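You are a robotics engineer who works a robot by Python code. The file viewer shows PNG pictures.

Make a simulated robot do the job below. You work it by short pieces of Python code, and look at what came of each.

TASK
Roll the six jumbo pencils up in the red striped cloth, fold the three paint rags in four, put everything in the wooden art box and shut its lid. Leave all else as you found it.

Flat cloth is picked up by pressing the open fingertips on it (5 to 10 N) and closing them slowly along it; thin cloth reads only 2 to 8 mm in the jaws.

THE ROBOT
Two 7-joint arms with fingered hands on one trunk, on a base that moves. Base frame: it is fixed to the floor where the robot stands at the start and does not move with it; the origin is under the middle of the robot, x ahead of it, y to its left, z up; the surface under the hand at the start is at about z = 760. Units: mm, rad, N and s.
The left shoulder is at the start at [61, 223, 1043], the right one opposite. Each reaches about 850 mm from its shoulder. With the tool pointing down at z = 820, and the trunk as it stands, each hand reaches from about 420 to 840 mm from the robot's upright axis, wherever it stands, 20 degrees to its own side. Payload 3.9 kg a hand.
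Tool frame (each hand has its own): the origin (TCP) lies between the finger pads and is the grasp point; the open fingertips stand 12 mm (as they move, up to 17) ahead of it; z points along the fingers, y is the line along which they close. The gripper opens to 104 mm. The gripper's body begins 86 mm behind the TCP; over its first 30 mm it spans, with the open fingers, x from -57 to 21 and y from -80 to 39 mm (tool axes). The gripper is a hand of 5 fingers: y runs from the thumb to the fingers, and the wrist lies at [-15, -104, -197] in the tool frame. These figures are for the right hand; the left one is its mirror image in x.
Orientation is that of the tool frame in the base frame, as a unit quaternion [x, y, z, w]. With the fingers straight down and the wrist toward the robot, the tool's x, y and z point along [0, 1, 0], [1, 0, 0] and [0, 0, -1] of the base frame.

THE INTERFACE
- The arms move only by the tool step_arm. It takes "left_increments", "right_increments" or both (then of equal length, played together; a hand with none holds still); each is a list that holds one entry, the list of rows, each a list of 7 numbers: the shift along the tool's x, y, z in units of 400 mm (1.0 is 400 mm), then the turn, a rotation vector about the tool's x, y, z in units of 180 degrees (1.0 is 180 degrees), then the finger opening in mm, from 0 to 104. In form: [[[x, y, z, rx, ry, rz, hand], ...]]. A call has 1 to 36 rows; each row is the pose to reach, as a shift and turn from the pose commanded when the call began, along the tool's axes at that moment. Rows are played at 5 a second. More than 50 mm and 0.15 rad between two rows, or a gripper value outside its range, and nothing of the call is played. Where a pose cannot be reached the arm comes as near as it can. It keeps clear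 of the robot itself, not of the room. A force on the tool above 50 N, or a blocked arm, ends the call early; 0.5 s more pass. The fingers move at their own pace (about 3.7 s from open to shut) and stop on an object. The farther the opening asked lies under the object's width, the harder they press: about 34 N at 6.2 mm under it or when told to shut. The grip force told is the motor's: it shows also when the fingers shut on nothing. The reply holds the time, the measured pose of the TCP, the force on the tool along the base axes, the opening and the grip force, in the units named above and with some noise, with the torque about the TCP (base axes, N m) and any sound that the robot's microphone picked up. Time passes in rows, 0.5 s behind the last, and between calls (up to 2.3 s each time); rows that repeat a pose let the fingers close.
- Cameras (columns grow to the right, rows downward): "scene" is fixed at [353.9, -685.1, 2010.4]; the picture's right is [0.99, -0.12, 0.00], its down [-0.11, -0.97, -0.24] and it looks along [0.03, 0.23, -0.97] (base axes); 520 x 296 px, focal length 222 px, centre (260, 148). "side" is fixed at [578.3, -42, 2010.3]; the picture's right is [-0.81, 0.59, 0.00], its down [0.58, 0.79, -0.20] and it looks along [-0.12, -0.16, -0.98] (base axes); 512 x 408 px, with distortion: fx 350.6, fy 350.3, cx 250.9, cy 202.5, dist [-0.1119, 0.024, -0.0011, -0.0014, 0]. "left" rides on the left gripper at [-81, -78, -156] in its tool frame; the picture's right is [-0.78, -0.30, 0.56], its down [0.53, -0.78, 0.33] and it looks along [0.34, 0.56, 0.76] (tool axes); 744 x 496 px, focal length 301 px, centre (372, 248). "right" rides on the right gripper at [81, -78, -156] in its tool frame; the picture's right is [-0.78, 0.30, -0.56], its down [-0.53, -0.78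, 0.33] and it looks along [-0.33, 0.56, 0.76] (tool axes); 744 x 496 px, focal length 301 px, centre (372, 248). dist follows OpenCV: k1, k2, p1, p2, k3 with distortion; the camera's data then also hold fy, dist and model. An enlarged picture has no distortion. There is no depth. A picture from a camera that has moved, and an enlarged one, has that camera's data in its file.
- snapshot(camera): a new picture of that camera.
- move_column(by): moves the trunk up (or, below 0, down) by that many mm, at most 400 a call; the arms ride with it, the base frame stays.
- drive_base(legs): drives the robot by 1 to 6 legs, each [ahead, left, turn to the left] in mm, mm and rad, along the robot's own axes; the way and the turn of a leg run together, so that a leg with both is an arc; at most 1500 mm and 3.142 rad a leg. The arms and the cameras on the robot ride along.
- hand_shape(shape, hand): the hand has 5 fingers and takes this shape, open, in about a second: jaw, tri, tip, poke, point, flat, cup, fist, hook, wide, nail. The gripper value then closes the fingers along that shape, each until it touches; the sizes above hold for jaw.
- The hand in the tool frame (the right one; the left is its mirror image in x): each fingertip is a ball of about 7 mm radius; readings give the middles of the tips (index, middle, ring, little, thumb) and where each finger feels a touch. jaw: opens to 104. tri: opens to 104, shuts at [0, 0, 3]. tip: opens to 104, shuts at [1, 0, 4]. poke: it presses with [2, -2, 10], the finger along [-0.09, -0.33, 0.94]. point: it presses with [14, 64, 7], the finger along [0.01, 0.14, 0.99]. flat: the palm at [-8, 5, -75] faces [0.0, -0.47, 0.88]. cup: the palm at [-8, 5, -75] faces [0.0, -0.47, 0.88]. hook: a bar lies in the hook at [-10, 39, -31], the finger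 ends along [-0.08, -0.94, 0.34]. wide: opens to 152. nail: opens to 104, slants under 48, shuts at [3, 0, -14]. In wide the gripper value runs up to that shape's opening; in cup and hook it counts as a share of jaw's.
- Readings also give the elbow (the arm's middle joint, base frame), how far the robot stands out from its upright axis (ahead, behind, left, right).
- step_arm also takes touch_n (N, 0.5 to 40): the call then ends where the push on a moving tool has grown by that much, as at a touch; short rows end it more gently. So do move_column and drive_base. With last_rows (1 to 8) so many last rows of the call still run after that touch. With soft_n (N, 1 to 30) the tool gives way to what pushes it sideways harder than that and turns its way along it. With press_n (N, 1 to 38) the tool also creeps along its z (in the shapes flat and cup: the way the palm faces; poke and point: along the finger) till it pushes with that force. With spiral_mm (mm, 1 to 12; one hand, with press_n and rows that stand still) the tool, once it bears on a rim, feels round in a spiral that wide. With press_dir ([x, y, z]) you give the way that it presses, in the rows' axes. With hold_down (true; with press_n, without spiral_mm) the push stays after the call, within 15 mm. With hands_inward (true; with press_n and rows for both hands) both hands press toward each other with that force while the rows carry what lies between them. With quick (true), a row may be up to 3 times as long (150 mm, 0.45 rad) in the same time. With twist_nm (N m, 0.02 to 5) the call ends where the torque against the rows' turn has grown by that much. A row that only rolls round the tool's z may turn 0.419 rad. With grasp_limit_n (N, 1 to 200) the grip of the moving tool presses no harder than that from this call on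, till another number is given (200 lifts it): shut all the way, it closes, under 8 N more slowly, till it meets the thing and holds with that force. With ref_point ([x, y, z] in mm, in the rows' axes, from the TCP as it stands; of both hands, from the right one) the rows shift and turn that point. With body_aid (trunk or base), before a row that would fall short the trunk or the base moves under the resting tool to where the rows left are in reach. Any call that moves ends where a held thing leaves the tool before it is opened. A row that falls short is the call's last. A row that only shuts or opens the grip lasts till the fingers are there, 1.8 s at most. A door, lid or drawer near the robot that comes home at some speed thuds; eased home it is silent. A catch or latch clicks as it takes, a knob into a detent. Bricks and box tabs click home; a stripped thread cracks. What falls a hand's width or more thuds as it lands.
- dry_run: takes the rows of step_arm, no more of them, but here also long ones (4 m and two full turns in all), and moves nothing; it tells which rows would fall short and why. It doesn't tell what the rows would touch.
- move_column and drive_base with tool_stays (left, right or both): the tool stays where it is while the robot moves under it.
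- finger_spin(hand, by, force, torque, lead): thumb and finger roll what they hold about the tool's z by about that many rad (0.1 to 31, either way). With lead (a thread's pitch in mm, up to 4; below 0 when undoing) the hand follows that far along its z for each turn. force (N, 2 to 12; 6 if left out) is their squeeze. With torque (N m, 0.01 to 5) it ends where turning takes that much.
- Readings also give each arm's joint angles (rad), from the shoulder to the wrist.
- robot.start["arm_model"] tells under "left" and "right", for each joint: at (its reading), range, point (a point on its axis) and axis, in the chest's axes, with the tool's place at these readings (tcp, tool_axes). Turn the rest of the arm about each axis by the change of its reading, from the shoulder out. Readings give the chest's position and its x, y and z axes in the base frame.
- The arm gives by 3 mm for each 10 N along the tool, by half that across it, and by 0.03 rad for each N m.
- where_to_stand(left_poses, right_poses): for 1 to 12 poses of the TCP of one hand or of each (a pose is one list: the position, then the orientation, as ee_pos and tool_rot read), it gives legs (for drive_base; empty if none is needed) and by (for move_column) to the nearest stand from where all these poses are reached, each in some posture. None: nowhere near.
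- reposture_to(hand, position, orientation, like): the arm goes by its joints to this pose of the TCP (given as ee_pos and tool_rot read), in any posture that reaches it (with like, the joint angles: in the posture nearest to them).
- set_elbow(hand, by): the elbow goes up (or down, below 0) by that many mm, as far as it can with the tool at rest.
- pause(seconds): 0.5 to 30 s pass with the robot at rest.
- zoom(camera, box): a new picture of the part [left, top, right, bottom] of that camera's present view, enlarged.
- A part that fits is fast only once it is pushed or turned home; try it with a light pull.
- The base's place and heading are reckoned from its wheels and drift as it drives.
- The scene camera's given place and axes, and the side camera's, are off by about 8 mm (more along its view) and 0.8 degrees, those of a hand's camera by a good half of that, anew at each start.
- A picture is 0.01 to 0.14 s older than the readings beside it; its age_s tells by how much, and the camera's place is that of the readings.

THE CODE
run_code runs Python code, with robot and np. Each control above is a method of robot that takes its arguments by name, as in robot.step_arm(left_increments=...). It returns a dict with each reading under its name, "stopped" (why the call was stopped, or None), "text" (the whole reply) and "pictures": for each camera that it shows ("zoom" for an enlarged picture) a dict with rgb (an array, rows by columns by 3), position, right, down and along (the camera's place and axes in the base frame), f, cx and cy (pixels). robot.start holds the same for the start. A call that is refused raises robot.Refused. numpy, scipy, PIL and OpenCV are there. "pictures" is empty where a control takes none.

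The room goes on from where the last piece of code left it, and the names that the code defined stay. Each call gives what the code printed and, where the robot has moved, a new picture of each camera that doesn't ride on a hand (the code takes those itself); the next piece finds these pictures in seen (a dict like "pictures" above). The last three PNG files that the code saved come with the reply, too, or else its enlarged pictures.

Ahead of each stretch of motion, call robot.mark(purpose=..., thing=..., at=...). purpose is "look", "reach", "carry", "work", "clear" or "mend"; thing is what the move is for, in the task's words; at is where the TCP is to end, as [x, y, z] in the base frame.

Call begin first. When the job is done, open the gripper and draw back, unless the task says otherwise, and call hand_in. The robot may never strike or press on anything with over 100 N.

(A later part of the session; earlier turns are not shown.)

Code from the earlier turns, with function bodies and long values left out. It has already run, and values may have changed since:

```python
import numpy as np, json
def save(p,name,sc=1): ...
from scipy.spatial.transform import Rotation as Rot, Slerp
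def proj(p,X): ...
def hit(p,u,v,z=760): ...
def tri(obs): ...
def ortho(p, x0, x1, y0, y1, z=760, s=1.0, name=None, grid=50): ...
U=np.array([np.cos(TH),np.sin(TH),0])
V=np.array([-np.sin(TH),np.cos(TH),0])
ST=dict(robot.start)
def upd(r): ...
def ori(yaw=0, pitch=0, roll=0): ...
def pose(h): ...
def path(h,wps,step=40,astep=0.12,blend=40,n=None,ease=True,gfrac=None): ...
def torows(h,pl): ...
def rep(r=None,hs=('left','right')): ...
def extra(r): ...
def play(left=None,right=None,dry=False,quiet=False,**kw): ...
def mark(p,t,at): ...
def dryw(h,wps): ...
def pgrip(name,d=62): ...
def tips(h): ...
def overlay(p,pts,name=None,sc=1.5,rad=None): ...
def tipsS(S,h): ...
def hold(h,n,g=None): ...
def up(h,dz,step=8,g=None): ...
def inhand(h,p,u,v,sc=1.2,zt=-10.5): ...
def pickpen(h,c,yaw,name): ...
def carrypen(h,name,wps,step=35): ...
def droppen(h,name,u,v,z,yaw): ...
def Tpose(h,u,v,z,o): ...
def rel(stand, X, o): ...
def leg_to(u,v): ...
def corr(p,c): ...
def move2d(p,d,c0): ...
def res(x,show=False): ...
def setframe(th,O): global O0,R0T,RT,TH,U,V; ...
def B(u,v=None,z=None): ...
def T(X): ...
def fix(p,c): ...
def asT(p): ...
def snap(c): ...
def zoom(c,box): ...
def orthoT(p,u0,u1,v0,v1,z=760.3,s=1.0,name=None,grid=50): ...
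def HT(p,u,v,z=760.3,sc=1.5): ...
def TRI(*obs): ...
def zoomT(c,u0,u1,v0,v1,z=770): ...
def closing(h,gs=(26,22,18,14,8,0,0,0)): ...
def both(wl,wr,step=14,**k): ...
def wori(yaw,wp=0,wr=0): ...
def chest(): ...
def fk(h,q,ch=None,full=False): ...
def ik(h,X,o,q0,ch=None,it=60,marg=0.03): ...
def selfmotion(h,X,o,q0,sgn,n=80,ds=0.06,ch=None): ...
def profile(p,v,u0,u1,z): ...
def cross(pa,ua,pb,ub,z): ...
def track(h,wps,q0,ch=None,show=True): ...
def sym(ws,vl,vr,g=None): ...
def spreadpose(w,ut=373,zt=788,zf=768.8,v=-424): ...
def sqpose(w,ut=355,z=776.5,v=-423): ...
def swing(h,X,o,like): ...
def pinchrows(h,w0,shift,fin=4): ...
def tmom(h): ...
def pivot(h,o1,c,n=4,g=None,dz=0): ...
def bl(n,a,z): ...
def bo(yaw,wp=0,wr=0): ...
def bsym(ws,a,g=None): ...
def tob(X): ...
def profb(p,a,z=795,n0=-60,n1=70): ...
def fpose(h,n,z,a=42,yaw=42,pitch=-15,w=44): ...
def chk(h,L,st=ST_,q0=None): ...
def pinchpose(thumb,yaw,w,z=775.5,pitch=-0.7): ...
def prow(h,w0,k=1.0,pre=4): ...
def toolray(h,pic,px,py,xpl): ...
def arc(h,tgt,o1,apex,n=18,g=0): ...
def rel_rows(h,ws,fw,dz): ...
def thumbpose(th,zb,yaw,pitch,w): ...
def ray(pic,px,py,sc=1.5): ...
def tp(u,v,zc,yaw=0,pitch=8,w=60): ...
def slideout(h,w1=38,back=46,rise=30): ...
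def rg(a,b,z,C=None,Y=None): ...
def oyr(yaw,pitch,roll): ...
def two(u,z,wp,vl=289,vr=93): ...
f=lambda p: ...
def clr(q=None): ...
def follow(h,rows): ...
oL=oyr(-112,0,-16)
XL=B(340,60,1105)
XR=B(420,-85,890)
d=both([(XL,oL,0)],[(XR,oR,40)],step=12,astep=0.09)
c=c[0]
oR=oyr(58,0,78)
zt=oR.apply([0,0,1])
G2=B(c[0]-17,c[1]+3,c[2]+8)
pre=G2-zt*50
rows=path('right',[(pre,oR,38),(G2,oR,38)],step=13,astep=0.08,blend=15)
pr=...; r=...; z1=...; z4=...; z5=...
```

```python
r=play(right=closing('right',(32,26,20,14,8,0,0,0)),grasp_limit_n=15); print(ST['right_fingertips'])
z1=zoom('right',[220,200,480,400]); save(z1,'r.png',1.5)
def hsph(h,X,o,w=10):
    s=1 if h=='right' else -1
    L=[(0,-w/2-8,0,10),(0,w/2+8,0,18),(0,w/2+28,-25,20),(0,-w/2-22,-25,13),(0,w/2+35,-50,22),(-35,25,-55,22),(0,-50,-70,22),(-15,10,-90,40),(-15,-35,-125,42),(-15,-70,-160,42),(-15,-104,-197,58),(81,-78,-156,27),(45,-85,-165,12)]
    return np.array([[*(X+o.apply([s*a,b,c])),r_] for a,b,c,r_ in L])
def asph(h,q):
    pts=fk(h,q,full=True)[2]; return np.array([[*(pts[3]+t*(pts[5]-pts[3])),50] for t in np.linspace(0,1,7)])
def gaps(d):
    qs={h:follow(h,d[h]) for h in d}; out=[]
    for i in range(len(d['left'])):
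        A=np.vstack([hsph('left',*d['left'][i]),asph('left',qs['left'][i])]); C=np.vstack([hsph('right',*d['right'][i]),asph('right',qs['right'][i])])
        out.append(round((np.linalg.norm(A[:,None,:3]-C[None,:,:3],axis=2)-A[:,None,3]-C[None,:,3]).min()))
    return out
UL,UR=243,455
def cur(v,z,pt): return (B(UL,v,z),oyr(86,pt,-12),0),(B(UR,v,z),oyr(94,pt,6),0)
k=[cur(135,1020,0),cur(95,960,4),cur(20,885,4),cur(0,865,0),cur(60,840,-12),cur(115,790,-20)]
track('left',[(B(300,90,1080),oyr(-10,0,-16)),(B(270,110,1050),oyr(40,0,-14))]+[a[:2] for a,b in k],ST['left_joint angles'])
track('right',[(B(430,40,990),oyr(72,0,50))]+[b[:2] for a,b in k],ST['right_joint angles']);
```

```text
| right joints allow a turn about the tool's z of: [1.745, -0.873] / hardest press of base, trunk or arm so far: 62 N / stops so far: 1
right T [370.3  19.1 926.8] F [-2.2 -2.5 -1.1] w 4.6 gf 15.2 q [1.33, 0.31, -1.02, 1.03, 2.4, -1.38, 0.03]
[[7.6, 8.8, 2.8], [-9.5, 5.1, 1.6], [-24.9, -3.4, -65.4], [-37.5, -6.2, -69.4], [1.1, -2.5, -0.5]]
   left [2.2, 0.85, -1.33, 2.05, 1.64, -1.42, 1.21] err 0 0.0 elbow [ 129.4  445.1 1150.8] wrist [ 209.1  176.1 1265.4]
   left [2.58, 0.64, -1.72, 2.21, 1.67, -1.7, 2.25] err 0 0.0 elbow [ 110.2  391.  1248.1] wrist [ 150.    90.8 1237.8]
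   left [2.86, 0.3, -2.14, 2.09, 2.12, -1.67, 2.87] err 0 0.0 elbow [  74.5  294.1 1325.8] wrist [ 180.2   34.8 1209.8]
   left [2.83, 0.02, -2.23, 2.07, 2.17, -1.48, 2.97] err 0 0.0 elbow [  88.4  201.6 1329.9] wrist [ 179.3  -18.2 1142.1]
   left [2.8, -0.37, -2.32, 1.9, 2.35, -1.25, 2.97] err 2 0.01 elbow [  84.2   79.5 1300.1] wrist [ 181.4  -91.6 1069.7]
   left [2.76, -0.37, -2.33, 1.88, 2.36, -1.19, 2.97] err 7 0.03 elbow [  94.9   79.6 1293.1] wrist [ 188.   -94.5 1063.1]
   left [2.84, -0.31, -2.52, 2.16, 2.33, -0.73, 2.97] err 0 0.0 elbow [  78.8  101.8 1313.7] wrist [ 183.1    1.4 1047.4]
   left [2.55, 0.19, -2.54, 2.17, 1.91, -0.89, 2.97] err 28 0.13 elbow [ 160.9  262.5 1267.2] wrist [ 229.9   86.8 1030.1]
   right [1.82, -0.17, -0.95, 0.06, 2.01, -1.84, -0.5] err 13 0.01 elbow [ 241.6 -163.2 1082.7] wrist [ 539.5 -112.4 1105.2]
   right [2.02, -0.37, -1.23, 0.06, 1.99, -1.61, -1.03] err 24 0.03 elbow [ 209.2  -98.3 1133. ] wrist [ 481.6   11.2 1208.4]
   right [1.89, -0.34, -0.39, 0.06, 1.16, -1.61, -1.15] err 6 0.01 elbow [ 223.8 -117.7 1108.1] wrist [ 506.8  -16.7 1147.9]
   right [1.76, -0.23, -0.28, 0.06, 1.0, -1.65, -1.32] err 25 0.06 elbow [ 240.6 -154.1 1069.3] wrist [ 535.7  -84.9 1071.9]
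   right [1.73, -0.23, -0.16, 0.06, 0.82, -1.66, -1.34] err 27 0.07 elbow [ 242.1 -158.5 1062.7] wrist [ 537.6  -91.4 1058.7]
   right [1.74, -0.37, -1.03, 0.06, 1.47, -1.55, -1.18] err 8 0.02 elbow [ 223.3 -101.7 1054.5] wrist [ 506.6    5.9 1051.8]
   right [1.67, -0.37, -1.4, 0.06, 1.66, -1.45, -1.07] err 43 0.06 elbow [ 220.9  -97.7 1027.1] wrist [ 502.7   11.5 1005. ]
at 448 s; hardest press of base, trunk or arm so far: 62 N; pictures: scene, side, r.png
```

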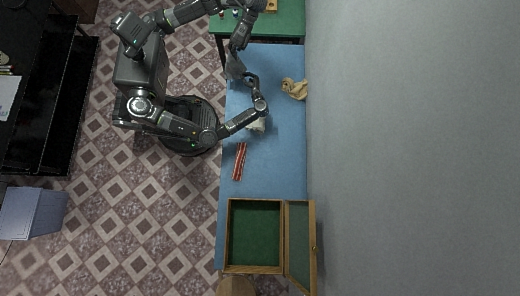

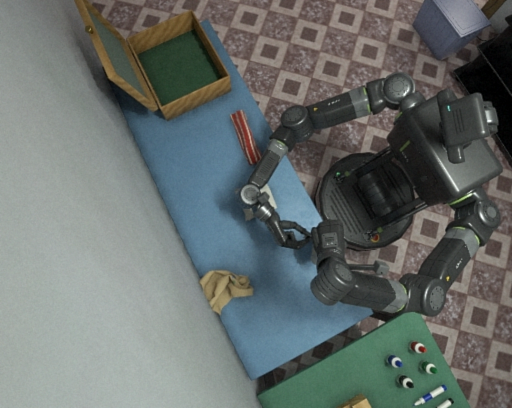

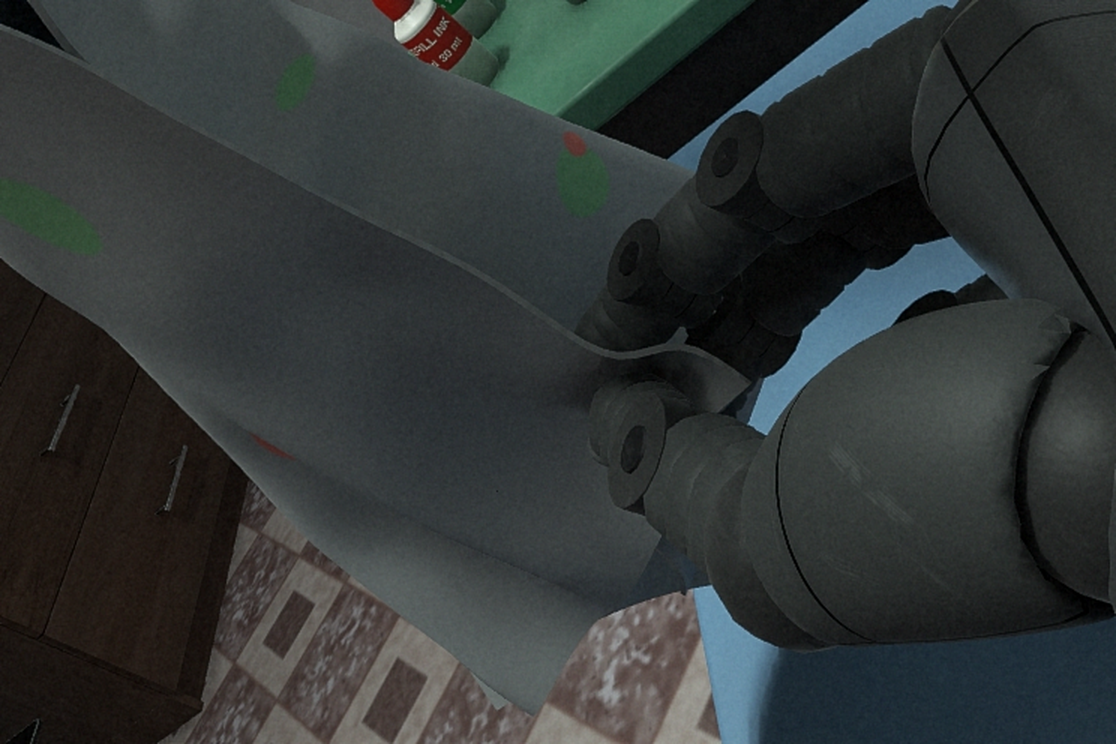

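```python
UL,UR=453,243
def cur(v,z,wr,UL=None,UR=None): 
    UL=globals()['UL'] if UL is None else UL; UR=globals()['UR'] if UR is None else UR
    Rw=Rot.from_rotvec(U*np.radians(wr))
    return (B(UL,v,z),Rw*oyr(-88,0,-8),0),(B(UR,v,z),Rw*oyr(-52,0,10),0)
k=[cur(-85,1020,0),cur(-45,960,0),cur(30,885,0),cur(48,865,0),cur(-10,840,10),cur(-60,790,18)]
track('left',[(B(400,20,1090),oyr(-100,0,-12))]+[a[:2] for a,b in k],ST['left_joint angles'])
track('right',[(B(340,-70,960),oyr(15,0,55)),(B(275,-95,1000),oyr(-25,0,30))]+[b[:2] for a,b in k],ST['right_joint angles']);
```

```text
left [2.1, 0.17, -1.44, 0.71, 2.35, -1.79, -0.88] err 0 0.0 elbow [ 228.5  248.7 1162.4] wrist [ 473.   113.3 1279.8]
   left [1.97, -0.09, -1.31, 0.47, 2.04, -1.57, -0.82] err 0 0.0 elbow [ 239.   162.1 1123.2] wrist [ 491.6   20.9 1213.2]
   left [1.82, 0.11, -1.27, 0.79, 1.96, -1.49, -0.76] err 0 0.0 elbow [ 250.3  227.1 1075.6] wrist [ 491.6   60.9 1153.2]
   left [1.66, 0.32, -1.25, 0.99, 1.91, -1.44, -0.84] err 0 0.0 elbow [ 240.2  296.3 1024.1] wrist [ 491.6  135.9 1078.2]
   left [1.61, 0.36, -1.24, 1.01, 1.89, -1.44, -0.87] err 0 0.0 elbow [ 235.4  308.7 1010.8] wrist [ 491.6  153.9 1058.2]
   left [1.65, 0.15, -1.34, 0.88, 1.78, -1.44, -0.78] err 0 0.0 elbow [ 249.7  241.  1020. ] wrist [ 491.6   60.7 1048.6]
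   left [1.62, -0.1, -1.4, 0.6, 1.67, -1.43, -0.81] err 0 0.0 elbow [ 245.6  158.1 1010.1] wrist [ 491.6  -19.  1006.5]
   right [1.46, 1.01, -1.17, 2.05, 1.62, -0.68, 1.05] err 0 0.0 elbow [ 108.1 -501.6 1001. ] wrist [ 283.1 -261.5 1060.9]
   right [2.14, 0.79, -1.46, 2.44, 1.25, -1.56, 2.28] err 0 0.0 elbow [ 147.  -454.1 1143.7] wrist [ 133.2 -152.  1163.3]
   right [2.64, 0.34, -1.8, 2.14, 1.86, -1.7, 2.58] err 0 0.0 elbow [ 124.  -325.1 1290.3] wrist [ 140.1  -32.9 1211.6]
   right [2.56, 0.16, -1.88, 2.13, 1.8, -1.59, 2.74] err 0 0.0 elbow [ 150.6 -266.6 1281.5] wrist [ 140.1    7.  1151.6]
   right [2.49, -0.17, -1.98, 1.96, 1.78, -1.44, 2.88] err 0 0.0 elbow [ 164.7 -160.5 1256.7] wrist [ 140.1   82.1 1076.7]
   right [2.4, -0.23, -1.98, 1.9, 1.73, -1.47, 2.91] err 0 0.0 elbow [ 177.7 -143.3 1233.2] wrist [ 140.1  100.1 1056.6]
   right [2.87, -0.37, -2.37, 2.18, 1.89, -0.64, 2.97] err 2 0.01 elbow [  65.5 -102.3 1311.6] wrist [ 142.6    8.7 1040.3]
   right [2.94, -0.37, -2.54, 2.3, 1.86, -0.35, 2.97] err 46 0.1 elbow [  50.2 -104.6 1320.4] wrist [ 149.3  -46.9 1039.9]
at 448 s; hardest press of base, trunk or arm so far: 62 N; pictures: none, as the robot has not moved
```

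```python
VL,VR=137,-75
def cur(u,z,wp): 
    Rw=Rot.from_rotvec(-V*np.radians(wp))
    return (B(u,VL,z),Rw*oyr(-4,0,-12),0),(B(u,VR,z),Rw*oyr(4,0,12),0)
a,b=cur(525,1022,8)
d=both([(B(400,100,1085),oyr(-62,2,-15),0),a],[(B(420,-45,975),oyr(30,2,50),0),b],step=14,astep=0.085,blend=60)
print(len(d['left']),[round(np.linalg.norm(x[0]-y[0])) for x,y in zip(d['left'],d['right'])],gaps(d),min(clr(q) for q in follow('left',d['left'])))
mark('work','grey paint rag',b[0])
r=play(**d,dry=True)
if 'every row' in r['text'] and min(gaps(d))>10:
    r=play(**d); print(clr())
    pl=snap('left'); pr=snap('right'); save(pl,'l.png',1.5); save(pr,'r.png',1.5)
    z5=zoomT('scene',420,620,-130,220,z=940); save(z5,'b.png',1.5)
```

```text
24 [183, 180, 177, 175, 174, 173, 174, 174, 175, 176, 177, 179, 180, 182, 183, 185, 187, 190, 193, 197, 201, 206, 210, 212] [139, 138, 137, 134, 131, 130, 129, 129, 130, 131, 131, 132, 134, 135, 138, 140, 144, 148, 142, 125, 109, 93, 81, 76] 183
DRY every row is in reach
left fingertips at the last pose, as now bent (base frame): [[545.0, 57.0, 1021.0], [543.0, 76.0, 1020.0], [534.0, 108.0, 1081.0], [534.0, 120.0, 1082.0], [534.0, 66.0, 1021.0]]
right fingertips at the last pose, as now bent (base frame): [[516.0, -133.0, 1022.0], [513.0, -150.0, 1019.0], [493.0, -177.0, 1080.0], [490.0, -190.0, 1082.0], [506.0, -140.0, 1022.0]]
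  | left joints allow a turn about the tool's z of: [1.571, -1.745] / right joints allow a turn about the tool's z of: [1.571, -1.571] / hardest press of base, trunk or arm so far: 62 N / stops so far: 1
left T [ 524.3  137.1 1022.2] F [-0.6  0.   0.1] w 1.7 gf 15.1 q [2.04, 0.67, -1.53, 1.45, 1.36, -1.12, 0.84]
right T [ 524.9  -74.1 1022.5] F [ 0.2 -0.9  0.2] w 4.2 gf 15.5 q [2.02, 0.47, -1.5, 1.4, 1.27, -1.16, 0.99]
190
at 455 s; hardest press of base, trunk or arm so far: 62 N; pictures: scene, side, l.png, r.png, b.png
```

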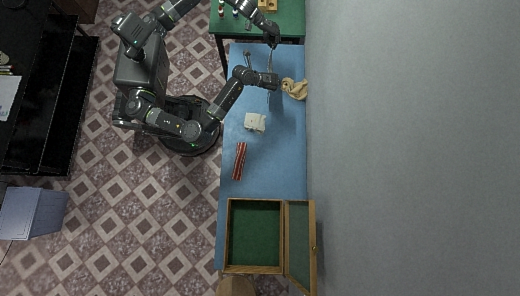

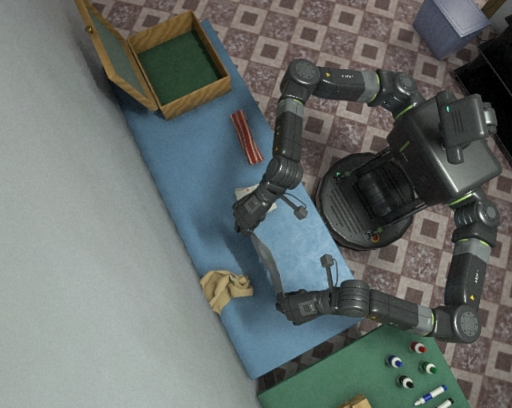

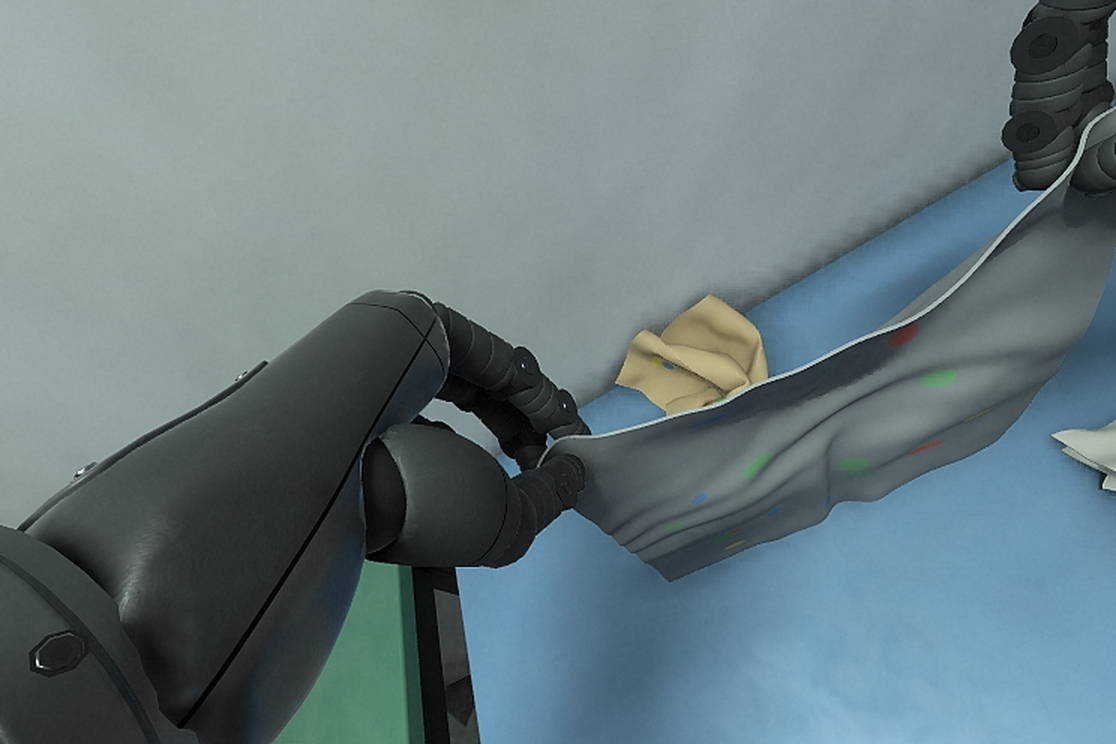

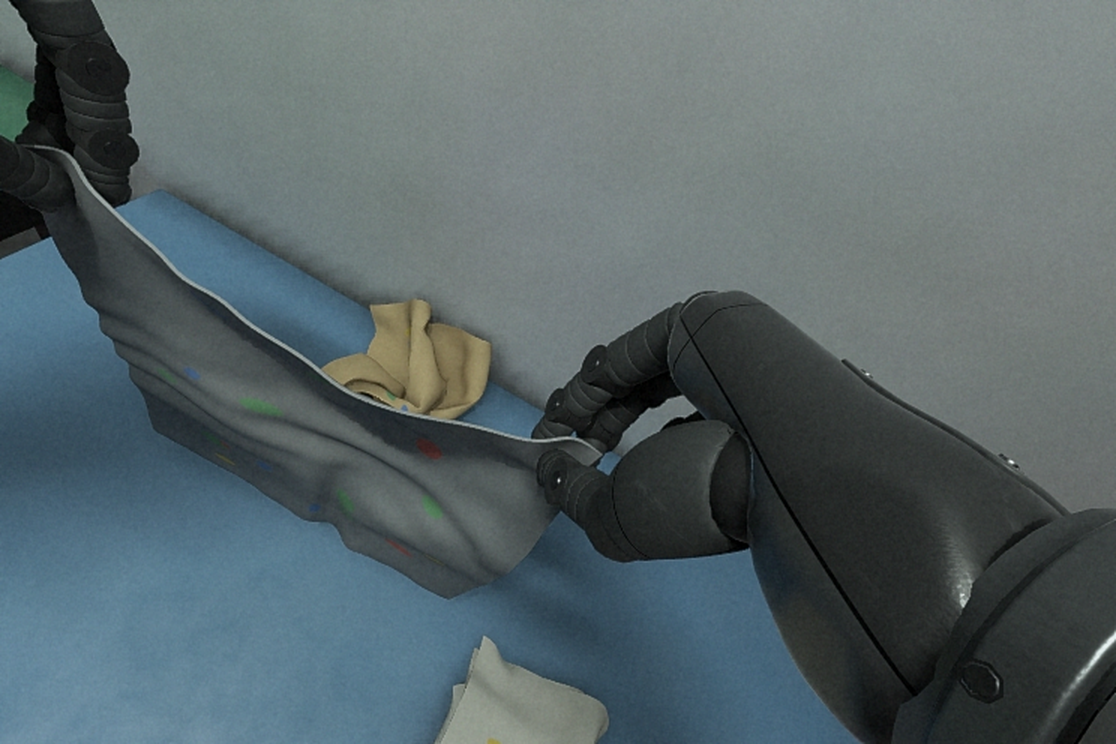

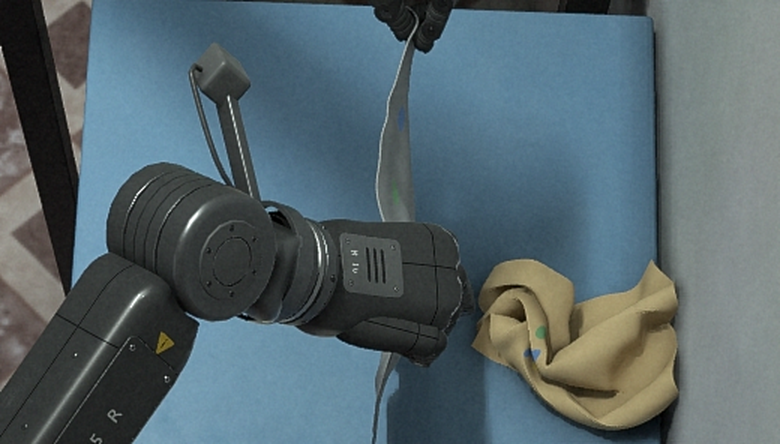

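```python
print('BL',TRI((pl,669,581,1.5),(pr,153,430,1.5)),'BR',TRI((pl,998,441,1.5),(pr,450,598,1.5)))
print('red',TRI((pl,903,335,1.5),(pr,428,449,1.5)),'green',TRI((pl,938,379,1.5),(pr,432,508,1.5)),'blue',TRI((pl,700,498,1.5),(pr,192,373,1.5)))
print('tab R',toolray('right',pr,603,457,-14),'tab L',toolray('left',pl,540,462,8))
```

```text
BL (array([525.9, 148.5, 804.9]), [1.0017126800236174, 1.0017126800237457]) BR (array([513.6, -91.7, 802.8]), [0.9283867944920141, 0.9283867944920114])
red (array([533.7, -23.6, 959.4]), [0.3728276204895844, 0.37282762048977963]) green (array([526. , -42.1, 912.4]), [0.19349639514460357, 0.1934963951444344]) blue (array([521.2,  95.6, 934.1]), [0.02431102865257581, 0.024311028652487878])
tab R [-14.    7.9  -7.8] tab L [8.  7.3 1.9]
at 455 s; hardest press of base, trunk or arm so far: 62 N; pictures: none, as the robot has not moved
```

```python
VL,VR=139,-77
k=[cur(538,992,9),cur(524,968,9),cur(410,882,6),cur(396,868,4)]
d=both([a for a,b in k],[b for a,b in k],step=14,blend=14)
print(len(d['left']),min(gaps(d)),min(clr(q) for q in follow('left',d['left'])))
mark('work','grey paint rag',k[-1][1][0])
r=play(**d,dry=True)
if 'every row' in r['text']:
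    r=play(**d); print(clr())
    pl=snap('left'); pr=snap('right'); save(pl,'l.png',1.5); save(pr,'r.png',1.5)
    z3=zoomT('side',380,560,-120,180); save(z3,'c.png',1.5)
```

```text
18 75 126
DRY every row is in reach
left fingertips at the last pose, as now bent (base frame): [[418.0, 77.0, 867.0], [416.0, 96.0, 865.0], [411.0, 127.0, 927.0], [411.0, 140.0, 928.0], [408.0, 87.0, 867.0]]
right fingertips at the last pose, as now bent (base frame): [[389.0, -117.0, 867.0], [384.0, -133.0, 864.0], [369.0, -162.0, 926.0], [366.0, -174.0, 928.0], [378.0, -123.0, 868.0]]
  | left joints allow a turn about the tool's z of: [3.665, -2.094] / right joints allow a turn about the tool's z of: [1.92, -3.84] / hardest press of base, trunk or arm so far: 62 N / stops so far: 1
left T [395.6 138.  867.5] F [-0.5 -0.5  0.3] w 1.7 gf 15.2 q [1.84, 0.95, -1.65, 2.06, 1.03, -1.05, 1.28]
right T [395.6 -77.1 867.9] F [ 0.  -1.4  0.2] w 4.2 gf 15.2 q [1.84, 0.68, -1.65, 2.02, 0.95, -1.17, 1.48]
126
at 460 s; hardest press of base, trunk or arm so far: 62 N; pictures: scene, side, l.png, r.png, c.png
```

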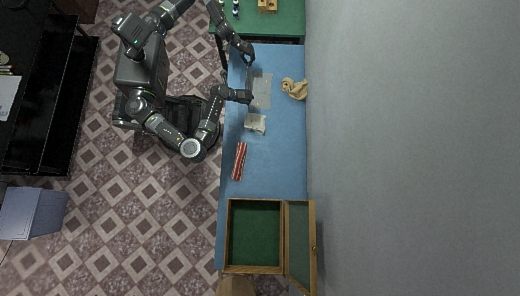

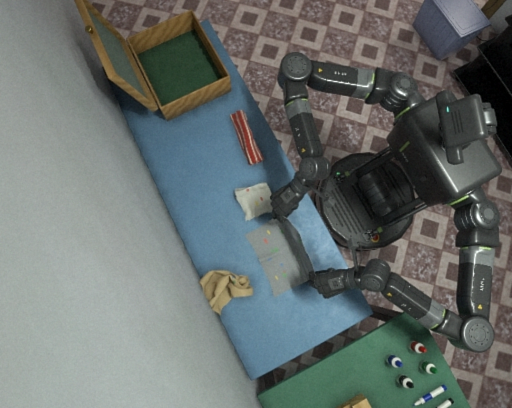

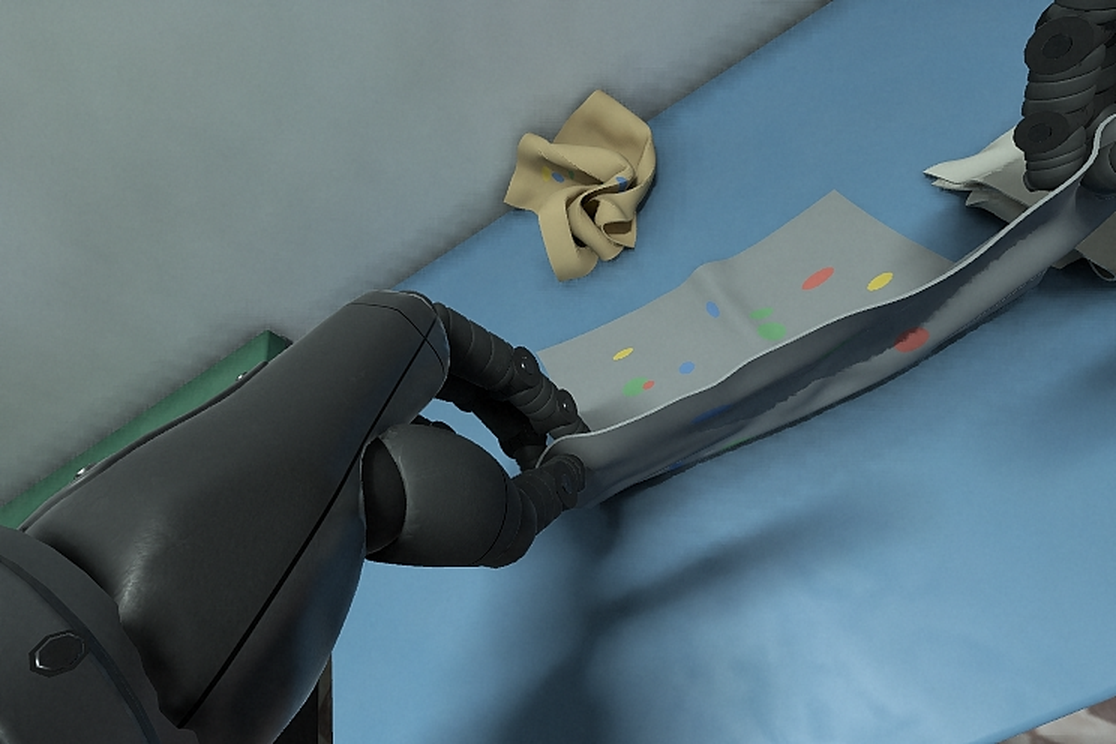

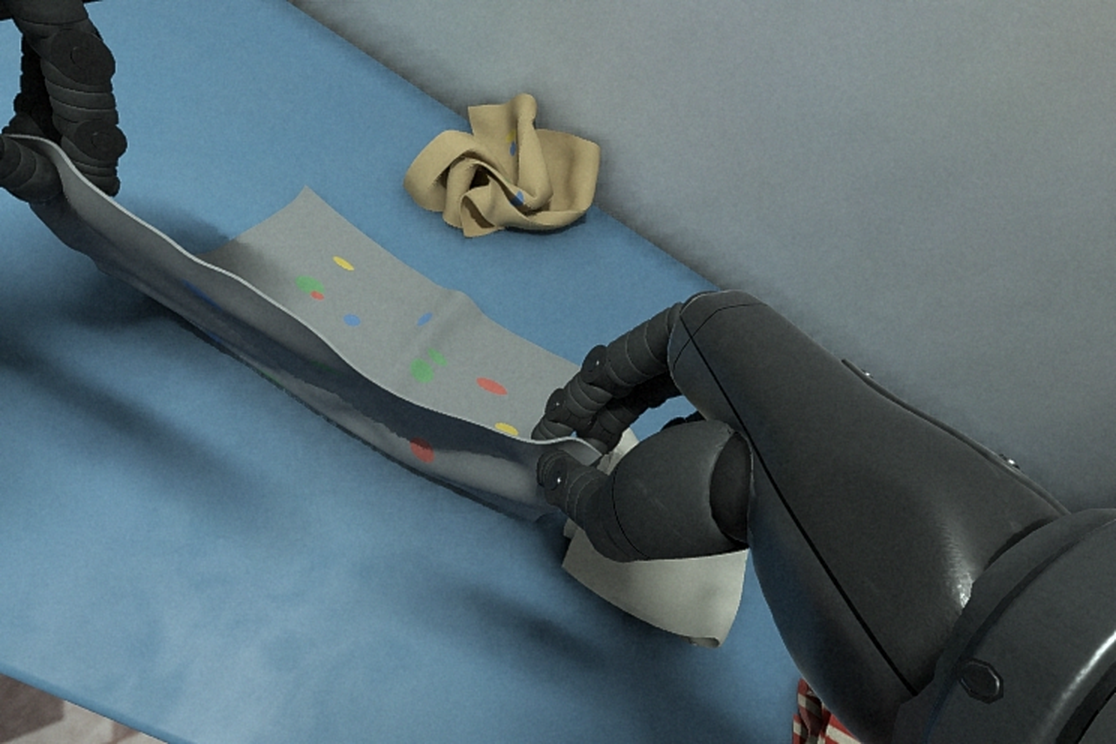

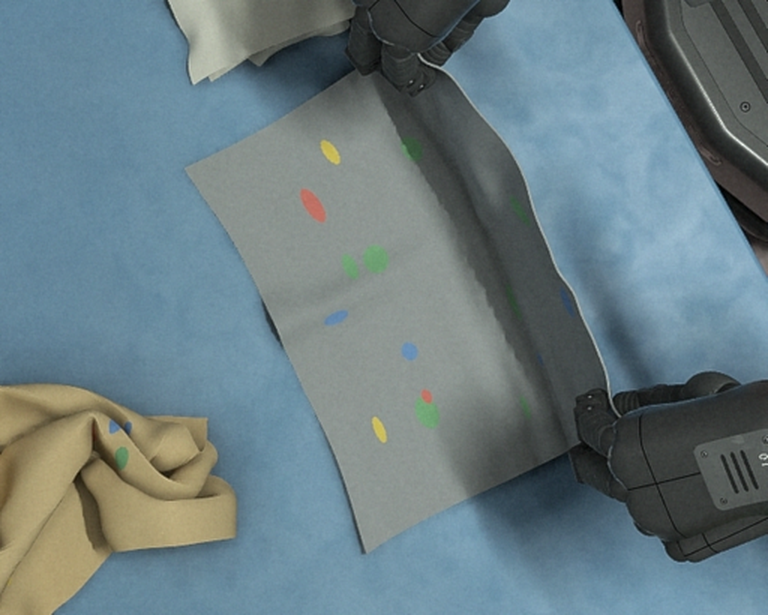

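```python
pl=snap('left'); pr=snap('right'); save(pl,'l.png',1.5); save(pr,'r.png',1.5)
z3=zoomT('side',300,700,-180,240,770); save(z3,'z.png',1)
print(z3['rgb'].shape)
for h in('left','right'): print(h,T(pose(h)[0]).round(1),ST[h+'_width'])
```

```text
(410, 512, 3)
left [395.6 138.  867.5] 1.7
right [395.6 -77.1 867.9] 4.2
at 464 s; hardest press of base, trunk or arm so far: 62 N; pictures: l.png, r.png, z.png
```

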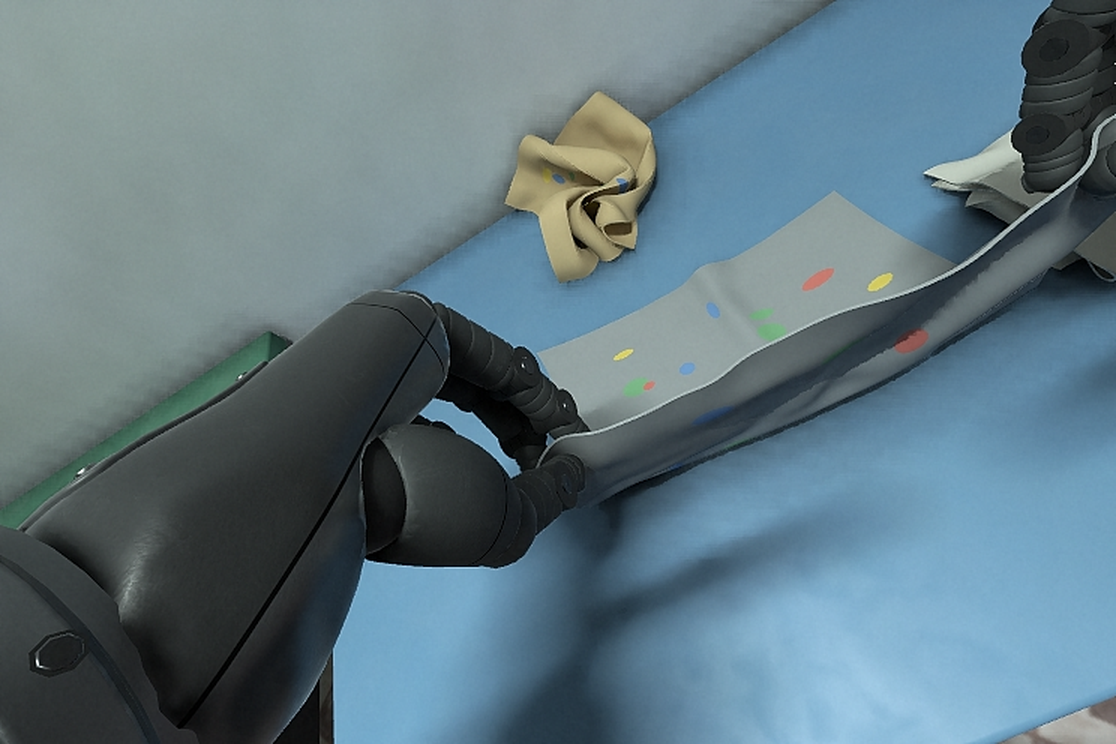

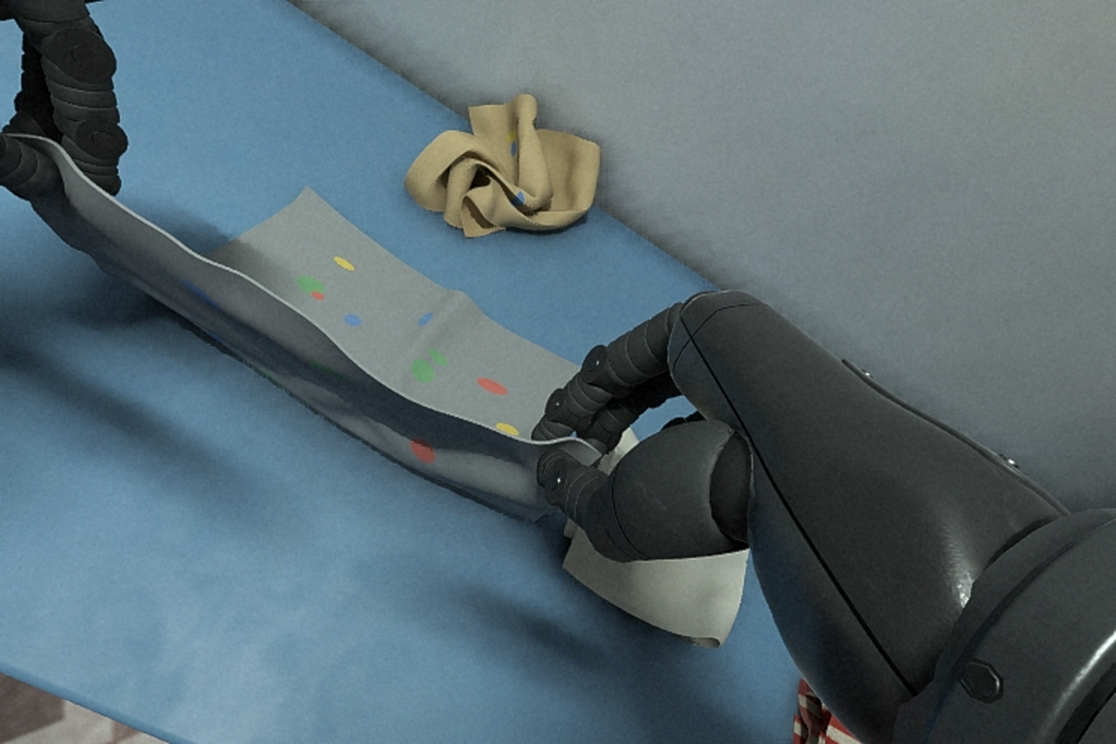

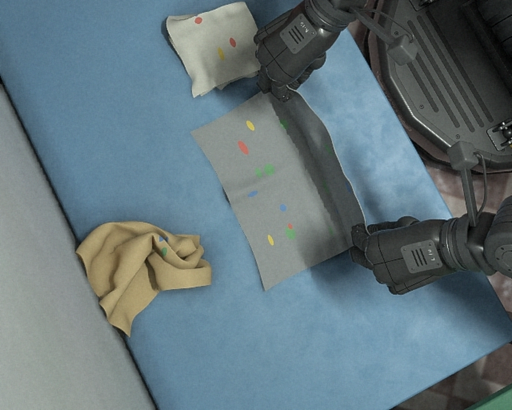

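```python
print('FR',HT(pl,834,191,761.5), HT(z3,191,131,761.5,1))
print('FL',HT(pr,306,186,761.5), HT(z3,265,291,761.5,1), HT(pl,540,352,761.5))
print('mid',HT(pl,700,268,765),HT(pr,462,292,765))
print('top edge mid',TRI((pl,760,352,1.5),(pr,330,340,1.5)))
print('bottom', HT(pl,830,410,765),HT(pr,330,410,765),HT(pr,540,520,762),HT(pl,600,502,762))
print('side edge R',HT(pl,955,263,761.5),'L',HT(pr,212,252,761.5))
print(tips('left'),tips('right'))
```

```text
FR [537.6 -95.9 761.5] [535.2 -92.3 761.5]
FL [550.1 150.9 761.5] [547.4 151.4 761.5] [550.4 145.6 761.5]
mid [537.   10.4 765. ] [537.2  14.4 765. ]
top edge mid (array([415. ,  37.9, 829.8]), [2.11250752288562, 2.112507522885602])
bottom [400.8  10.8 765. ] [408.6  33.1 765. ] [ 411.7 -107.   762. ] [418.1 149.3 762. ]
side edge R [443.1 -99.4 761.5] L [462.3 149.7 761.5]
[[418.7  76.1 866.3]
 [415.1  96.2 865.4]
 [411.1 126.8 926.3]
 [411.1 140.5 927.9]
 [408.3  87.  866.5]] [[ 389.6 -116.8  867.2]
 [ 384.2 -133.5  864.2]
 [ 369.1 -161.6  926.6]
 [ 365.2 -174.5  927.7]
 [ 378.  -122.5  867.9]]
at 464 s; hardest press of base, trunk or arm so far: 62 N; pictures: none, as the robot has not moved
```

```python
def foldarc(eL,eR,n=16,wp0=4,wp1=-20,zf=786,back=17,vL=139,vR=-77,half=122):
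    out={}
    for h,e,v,k in(('left',eL,vL,0),('right',eR,vR,1)):
        p=T(pose(h)[0]); uc=e-half; a0=np.arctan2(p[2]-762,p[0]-uc); R0=np.hypot(p[2]-762,p[0]-uc)
        a1=np.arctan2(zf-762,e-back-uc); R1=np.hypot(zf-762,e-back-uc); rows=[]
        vv=np.ones(n); vv[0]=.5; vv[-1]=.3; vv[-2]=.6; vv[-3]=.85; ts=np.cumsum(vv)/vv.sum()
        for t in ts:
            a=a0+(a1-a0)*t; R=R0+(R1-R0)*t-6*np.sin(np.pi*t)
            o=cur(0,0,wp0+(wp1-wp0)*t)[k][1]
            rows.append((B(uc+R*np.cos(a),p[1]+(v-p[1])*t,762+R*np.sin(a)),o,0))
        out[h]=rows
    return out
d=foldarc(548.5,537.5,vL=138,vR=-78)
print([T(x[0]).round() for x in d['left']][::3],T(d['left'][-1][0]),T(d['right'][-1][0]))
print([clr(q) for q in follow('left',d['left'])]); print(gaps(d))
r=play(**d,dry=True)
```

```text
[array([402., 138., 868.]), array([439., 138., 867.]), array([472., 138., 854.]), array([501., 138., 834.]), array([523., 138., 806.]), array([532., 138., 786.])] [531.5 138.  786. ] [520.5 -78.  786. ]
[126, 126, 127, 128, 129, 130, 131, 132, 135, 137, 141, 145, 149, 154, 158, 160]
[79, 79, 79, 79, 79, 79, 79, 79, 79, 80, 80, 80, 80, 80, 80, 80]
DRY every row is in reach
left fingertips at the last pose, as now bent (base frame): [[552.0, 57.0, 782.0], [549.0, 77.0, 783.0], [570.0, 104.0, 843.0], [571.0, 116.0, 845.0], [543.0, 67.0, 787.0]]
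right fingertips at the last pose, as now bent (base frame): [[512.0, -136.0, 782.0], [506.0, -152.0, 780.0], [516.0, -184.0, 841.0], [514.0, -197.0, 843.0], [501.0, -142.0, 787.0]]
at 467 s; hardest press of base, trunk or arm so far: 62 N; pictures: scene, side
```

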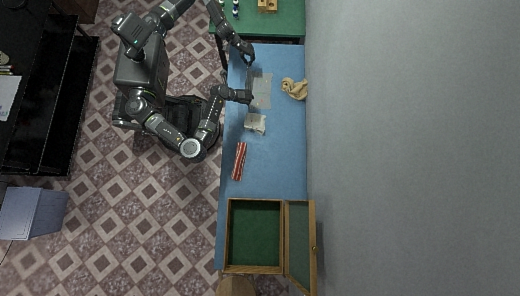

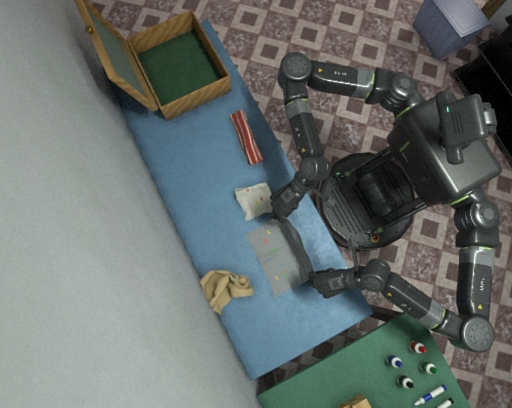

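```python
mark('work','grey paint rag',d['right'][-1][0])
r=play(**d)
pl=snap('left'); pr=snap('right'); save(pl,'l.png',1.5); save(pr,'r.png',1.5)
z3=zoomT('side',350,650,-160,220,770); save(z3,'z.png',1.5)
```

```text
| left joints allow a turn about the tool's z of: [0.873, -1.047] / right joints allow a turn about the tool's z of: [0.873, -0.873] / hardest press of base, trunk or arm so far: 62 N / stops so far: 1
left T [531.9 137.6 786.4] F [ 0.6 -0.7  0.2] w 1.5 gf 15.0 q [1.7, 0.45, -1.62, 0.97, 1.62, -1.12, 0.55]
right T [521.  -77.4 785.1] F [-0.9 -0.5 -0.2] w 4.2 gf 15.0 q [1.67, 0.3, -1.57, 0.98, 1.51, -1.14, 0.72]
at 470 s; hardest press of base, trunk or arm so far: 62 N; pictures: scene, side, l.png, r.png, z.png
```

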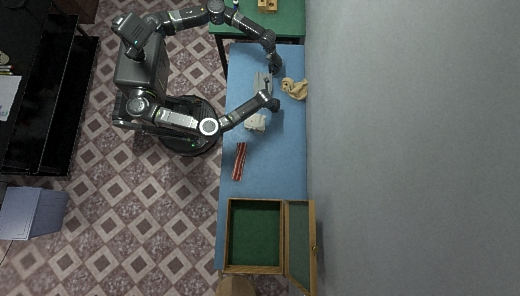

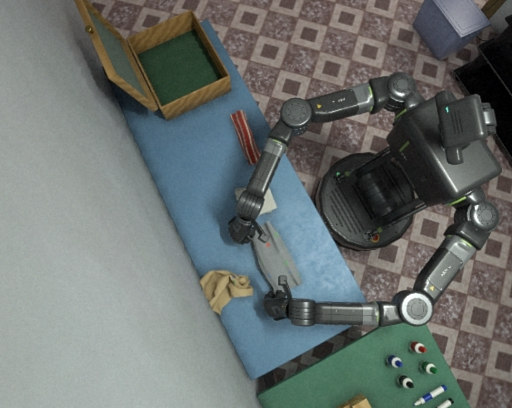

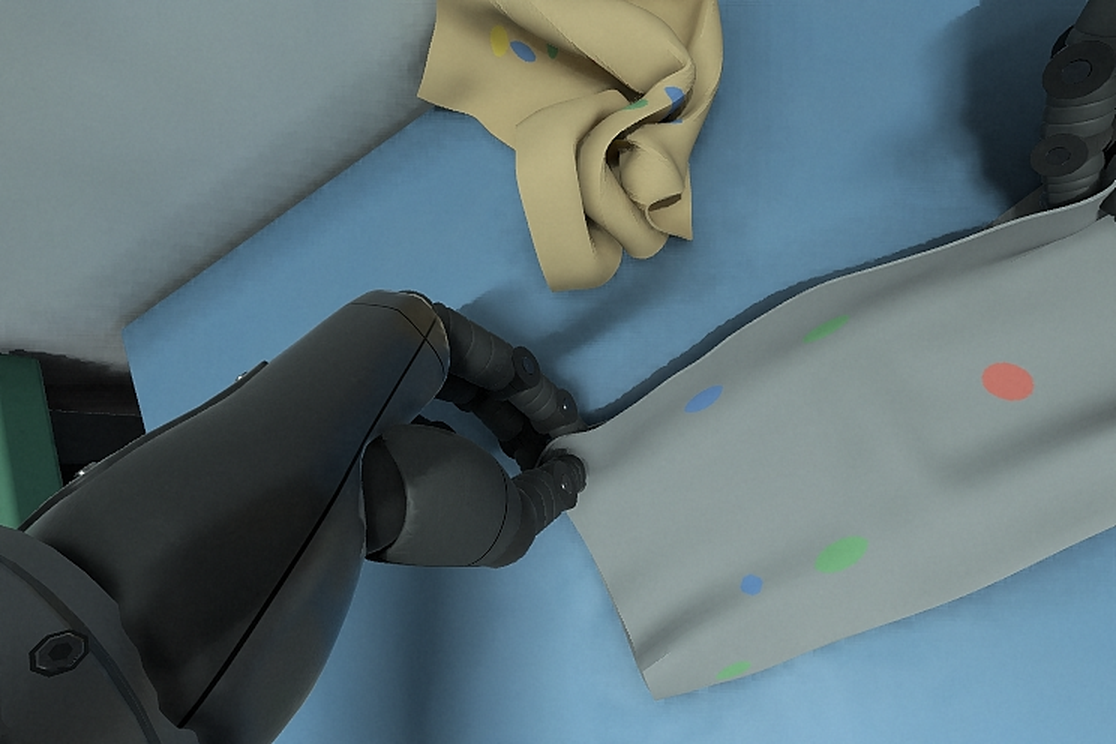

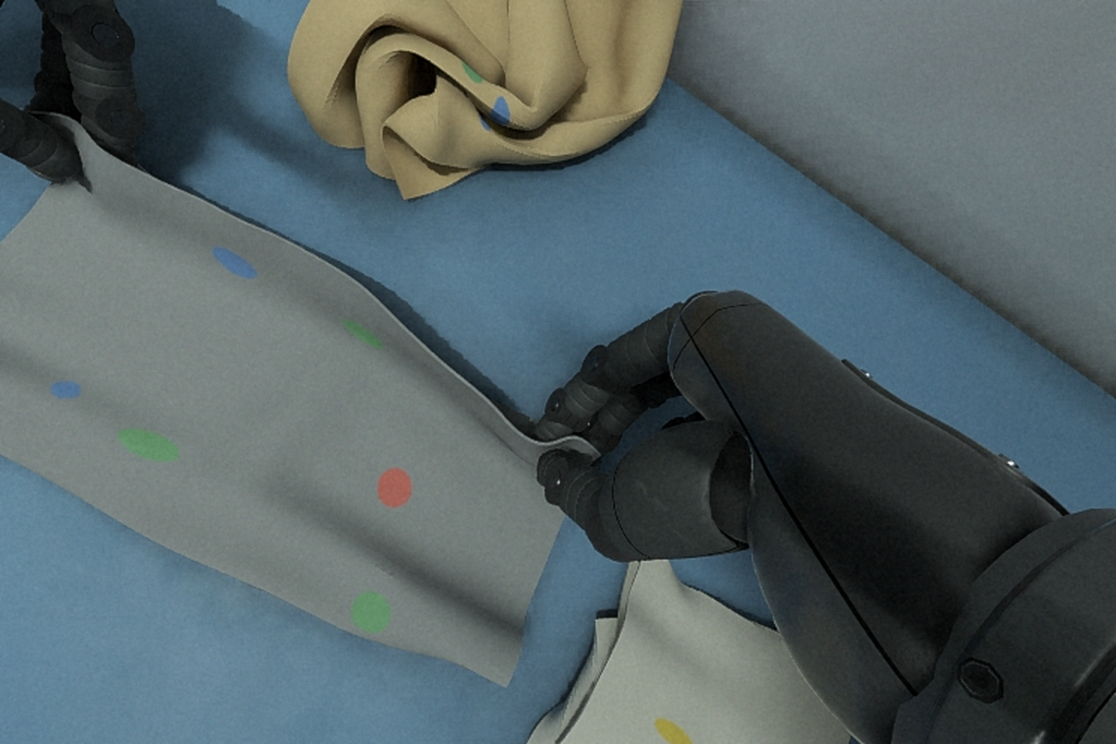

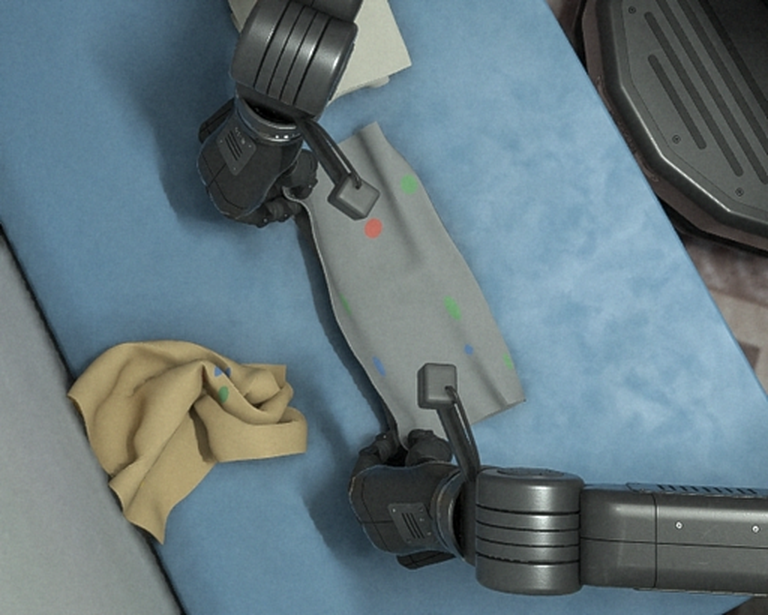

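```python
ws=[8,14,20,26,31,36,40,40]; fw=[2,6,11,17,22,25,24,18]; dz=[-2,-3,-3,0,7,20,40,58]
d=dict(left=rel_rows('left',ws,fw,dz),right=rel_rows('right',ws,fw,dz))
r=play(**d,dry=True)
if 'every row' in r['text']:
    mark('clear','grey paint rag',d['right'][-1][0])
    r=play(**d)
    pl=snap('left'); pr=snap('right'); save(pl,'l.png',1.5); save(pr,'r.png',1.5)
    z3=zoomT('side',350,650,-160,220,770); save(z3,'z.png',1.5)
```

```text
DRY every row is in reach
left fingertips at the last pose, as now bent (base frame): [[569.0, 53.0, 840.0], [567.0, 73.0, 841.0], [587.0, 100.0, 901.0], [588.0, 112.0, 903.0], [560.0, 63.0, 845.0]]
right fingertips at the last pose, as now bent (base frame): [[530.0, -136.0, 839.0], [524.0, -153.0, 838.0], [534.0, -186.0, 899.0], [532.0, -198.0, 901.0], [519.0, -143.0, 845.0]]
  | left joints allow a turn about the tool's z of: [0.698, -0.873] / right joints allow a turn about the tool's z of: [0.698, -0.873] / hardest press of base, trunk or arm so far: 62 N / stops so far: 1
left T [550.7 136.9 844.9] F [ 1.  -0.5  0.7] w 39.3 gf 0.1 q [1.77, 0.38, -1.56, 0.82, 1.64, -1.23, 0.47]
right T [538.8 -76.7 843.3] F [-0.9 -0.6 -0.8] w 36.8 gf 0.0 q [1.76, 0.24, -1.55, 0.84, 1.57, -1.23, 0.65]
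at 472 s; hardest press of base, trunk or arm so far: 62 N; pictures: scene, side, l.png, r.png, z.png
```

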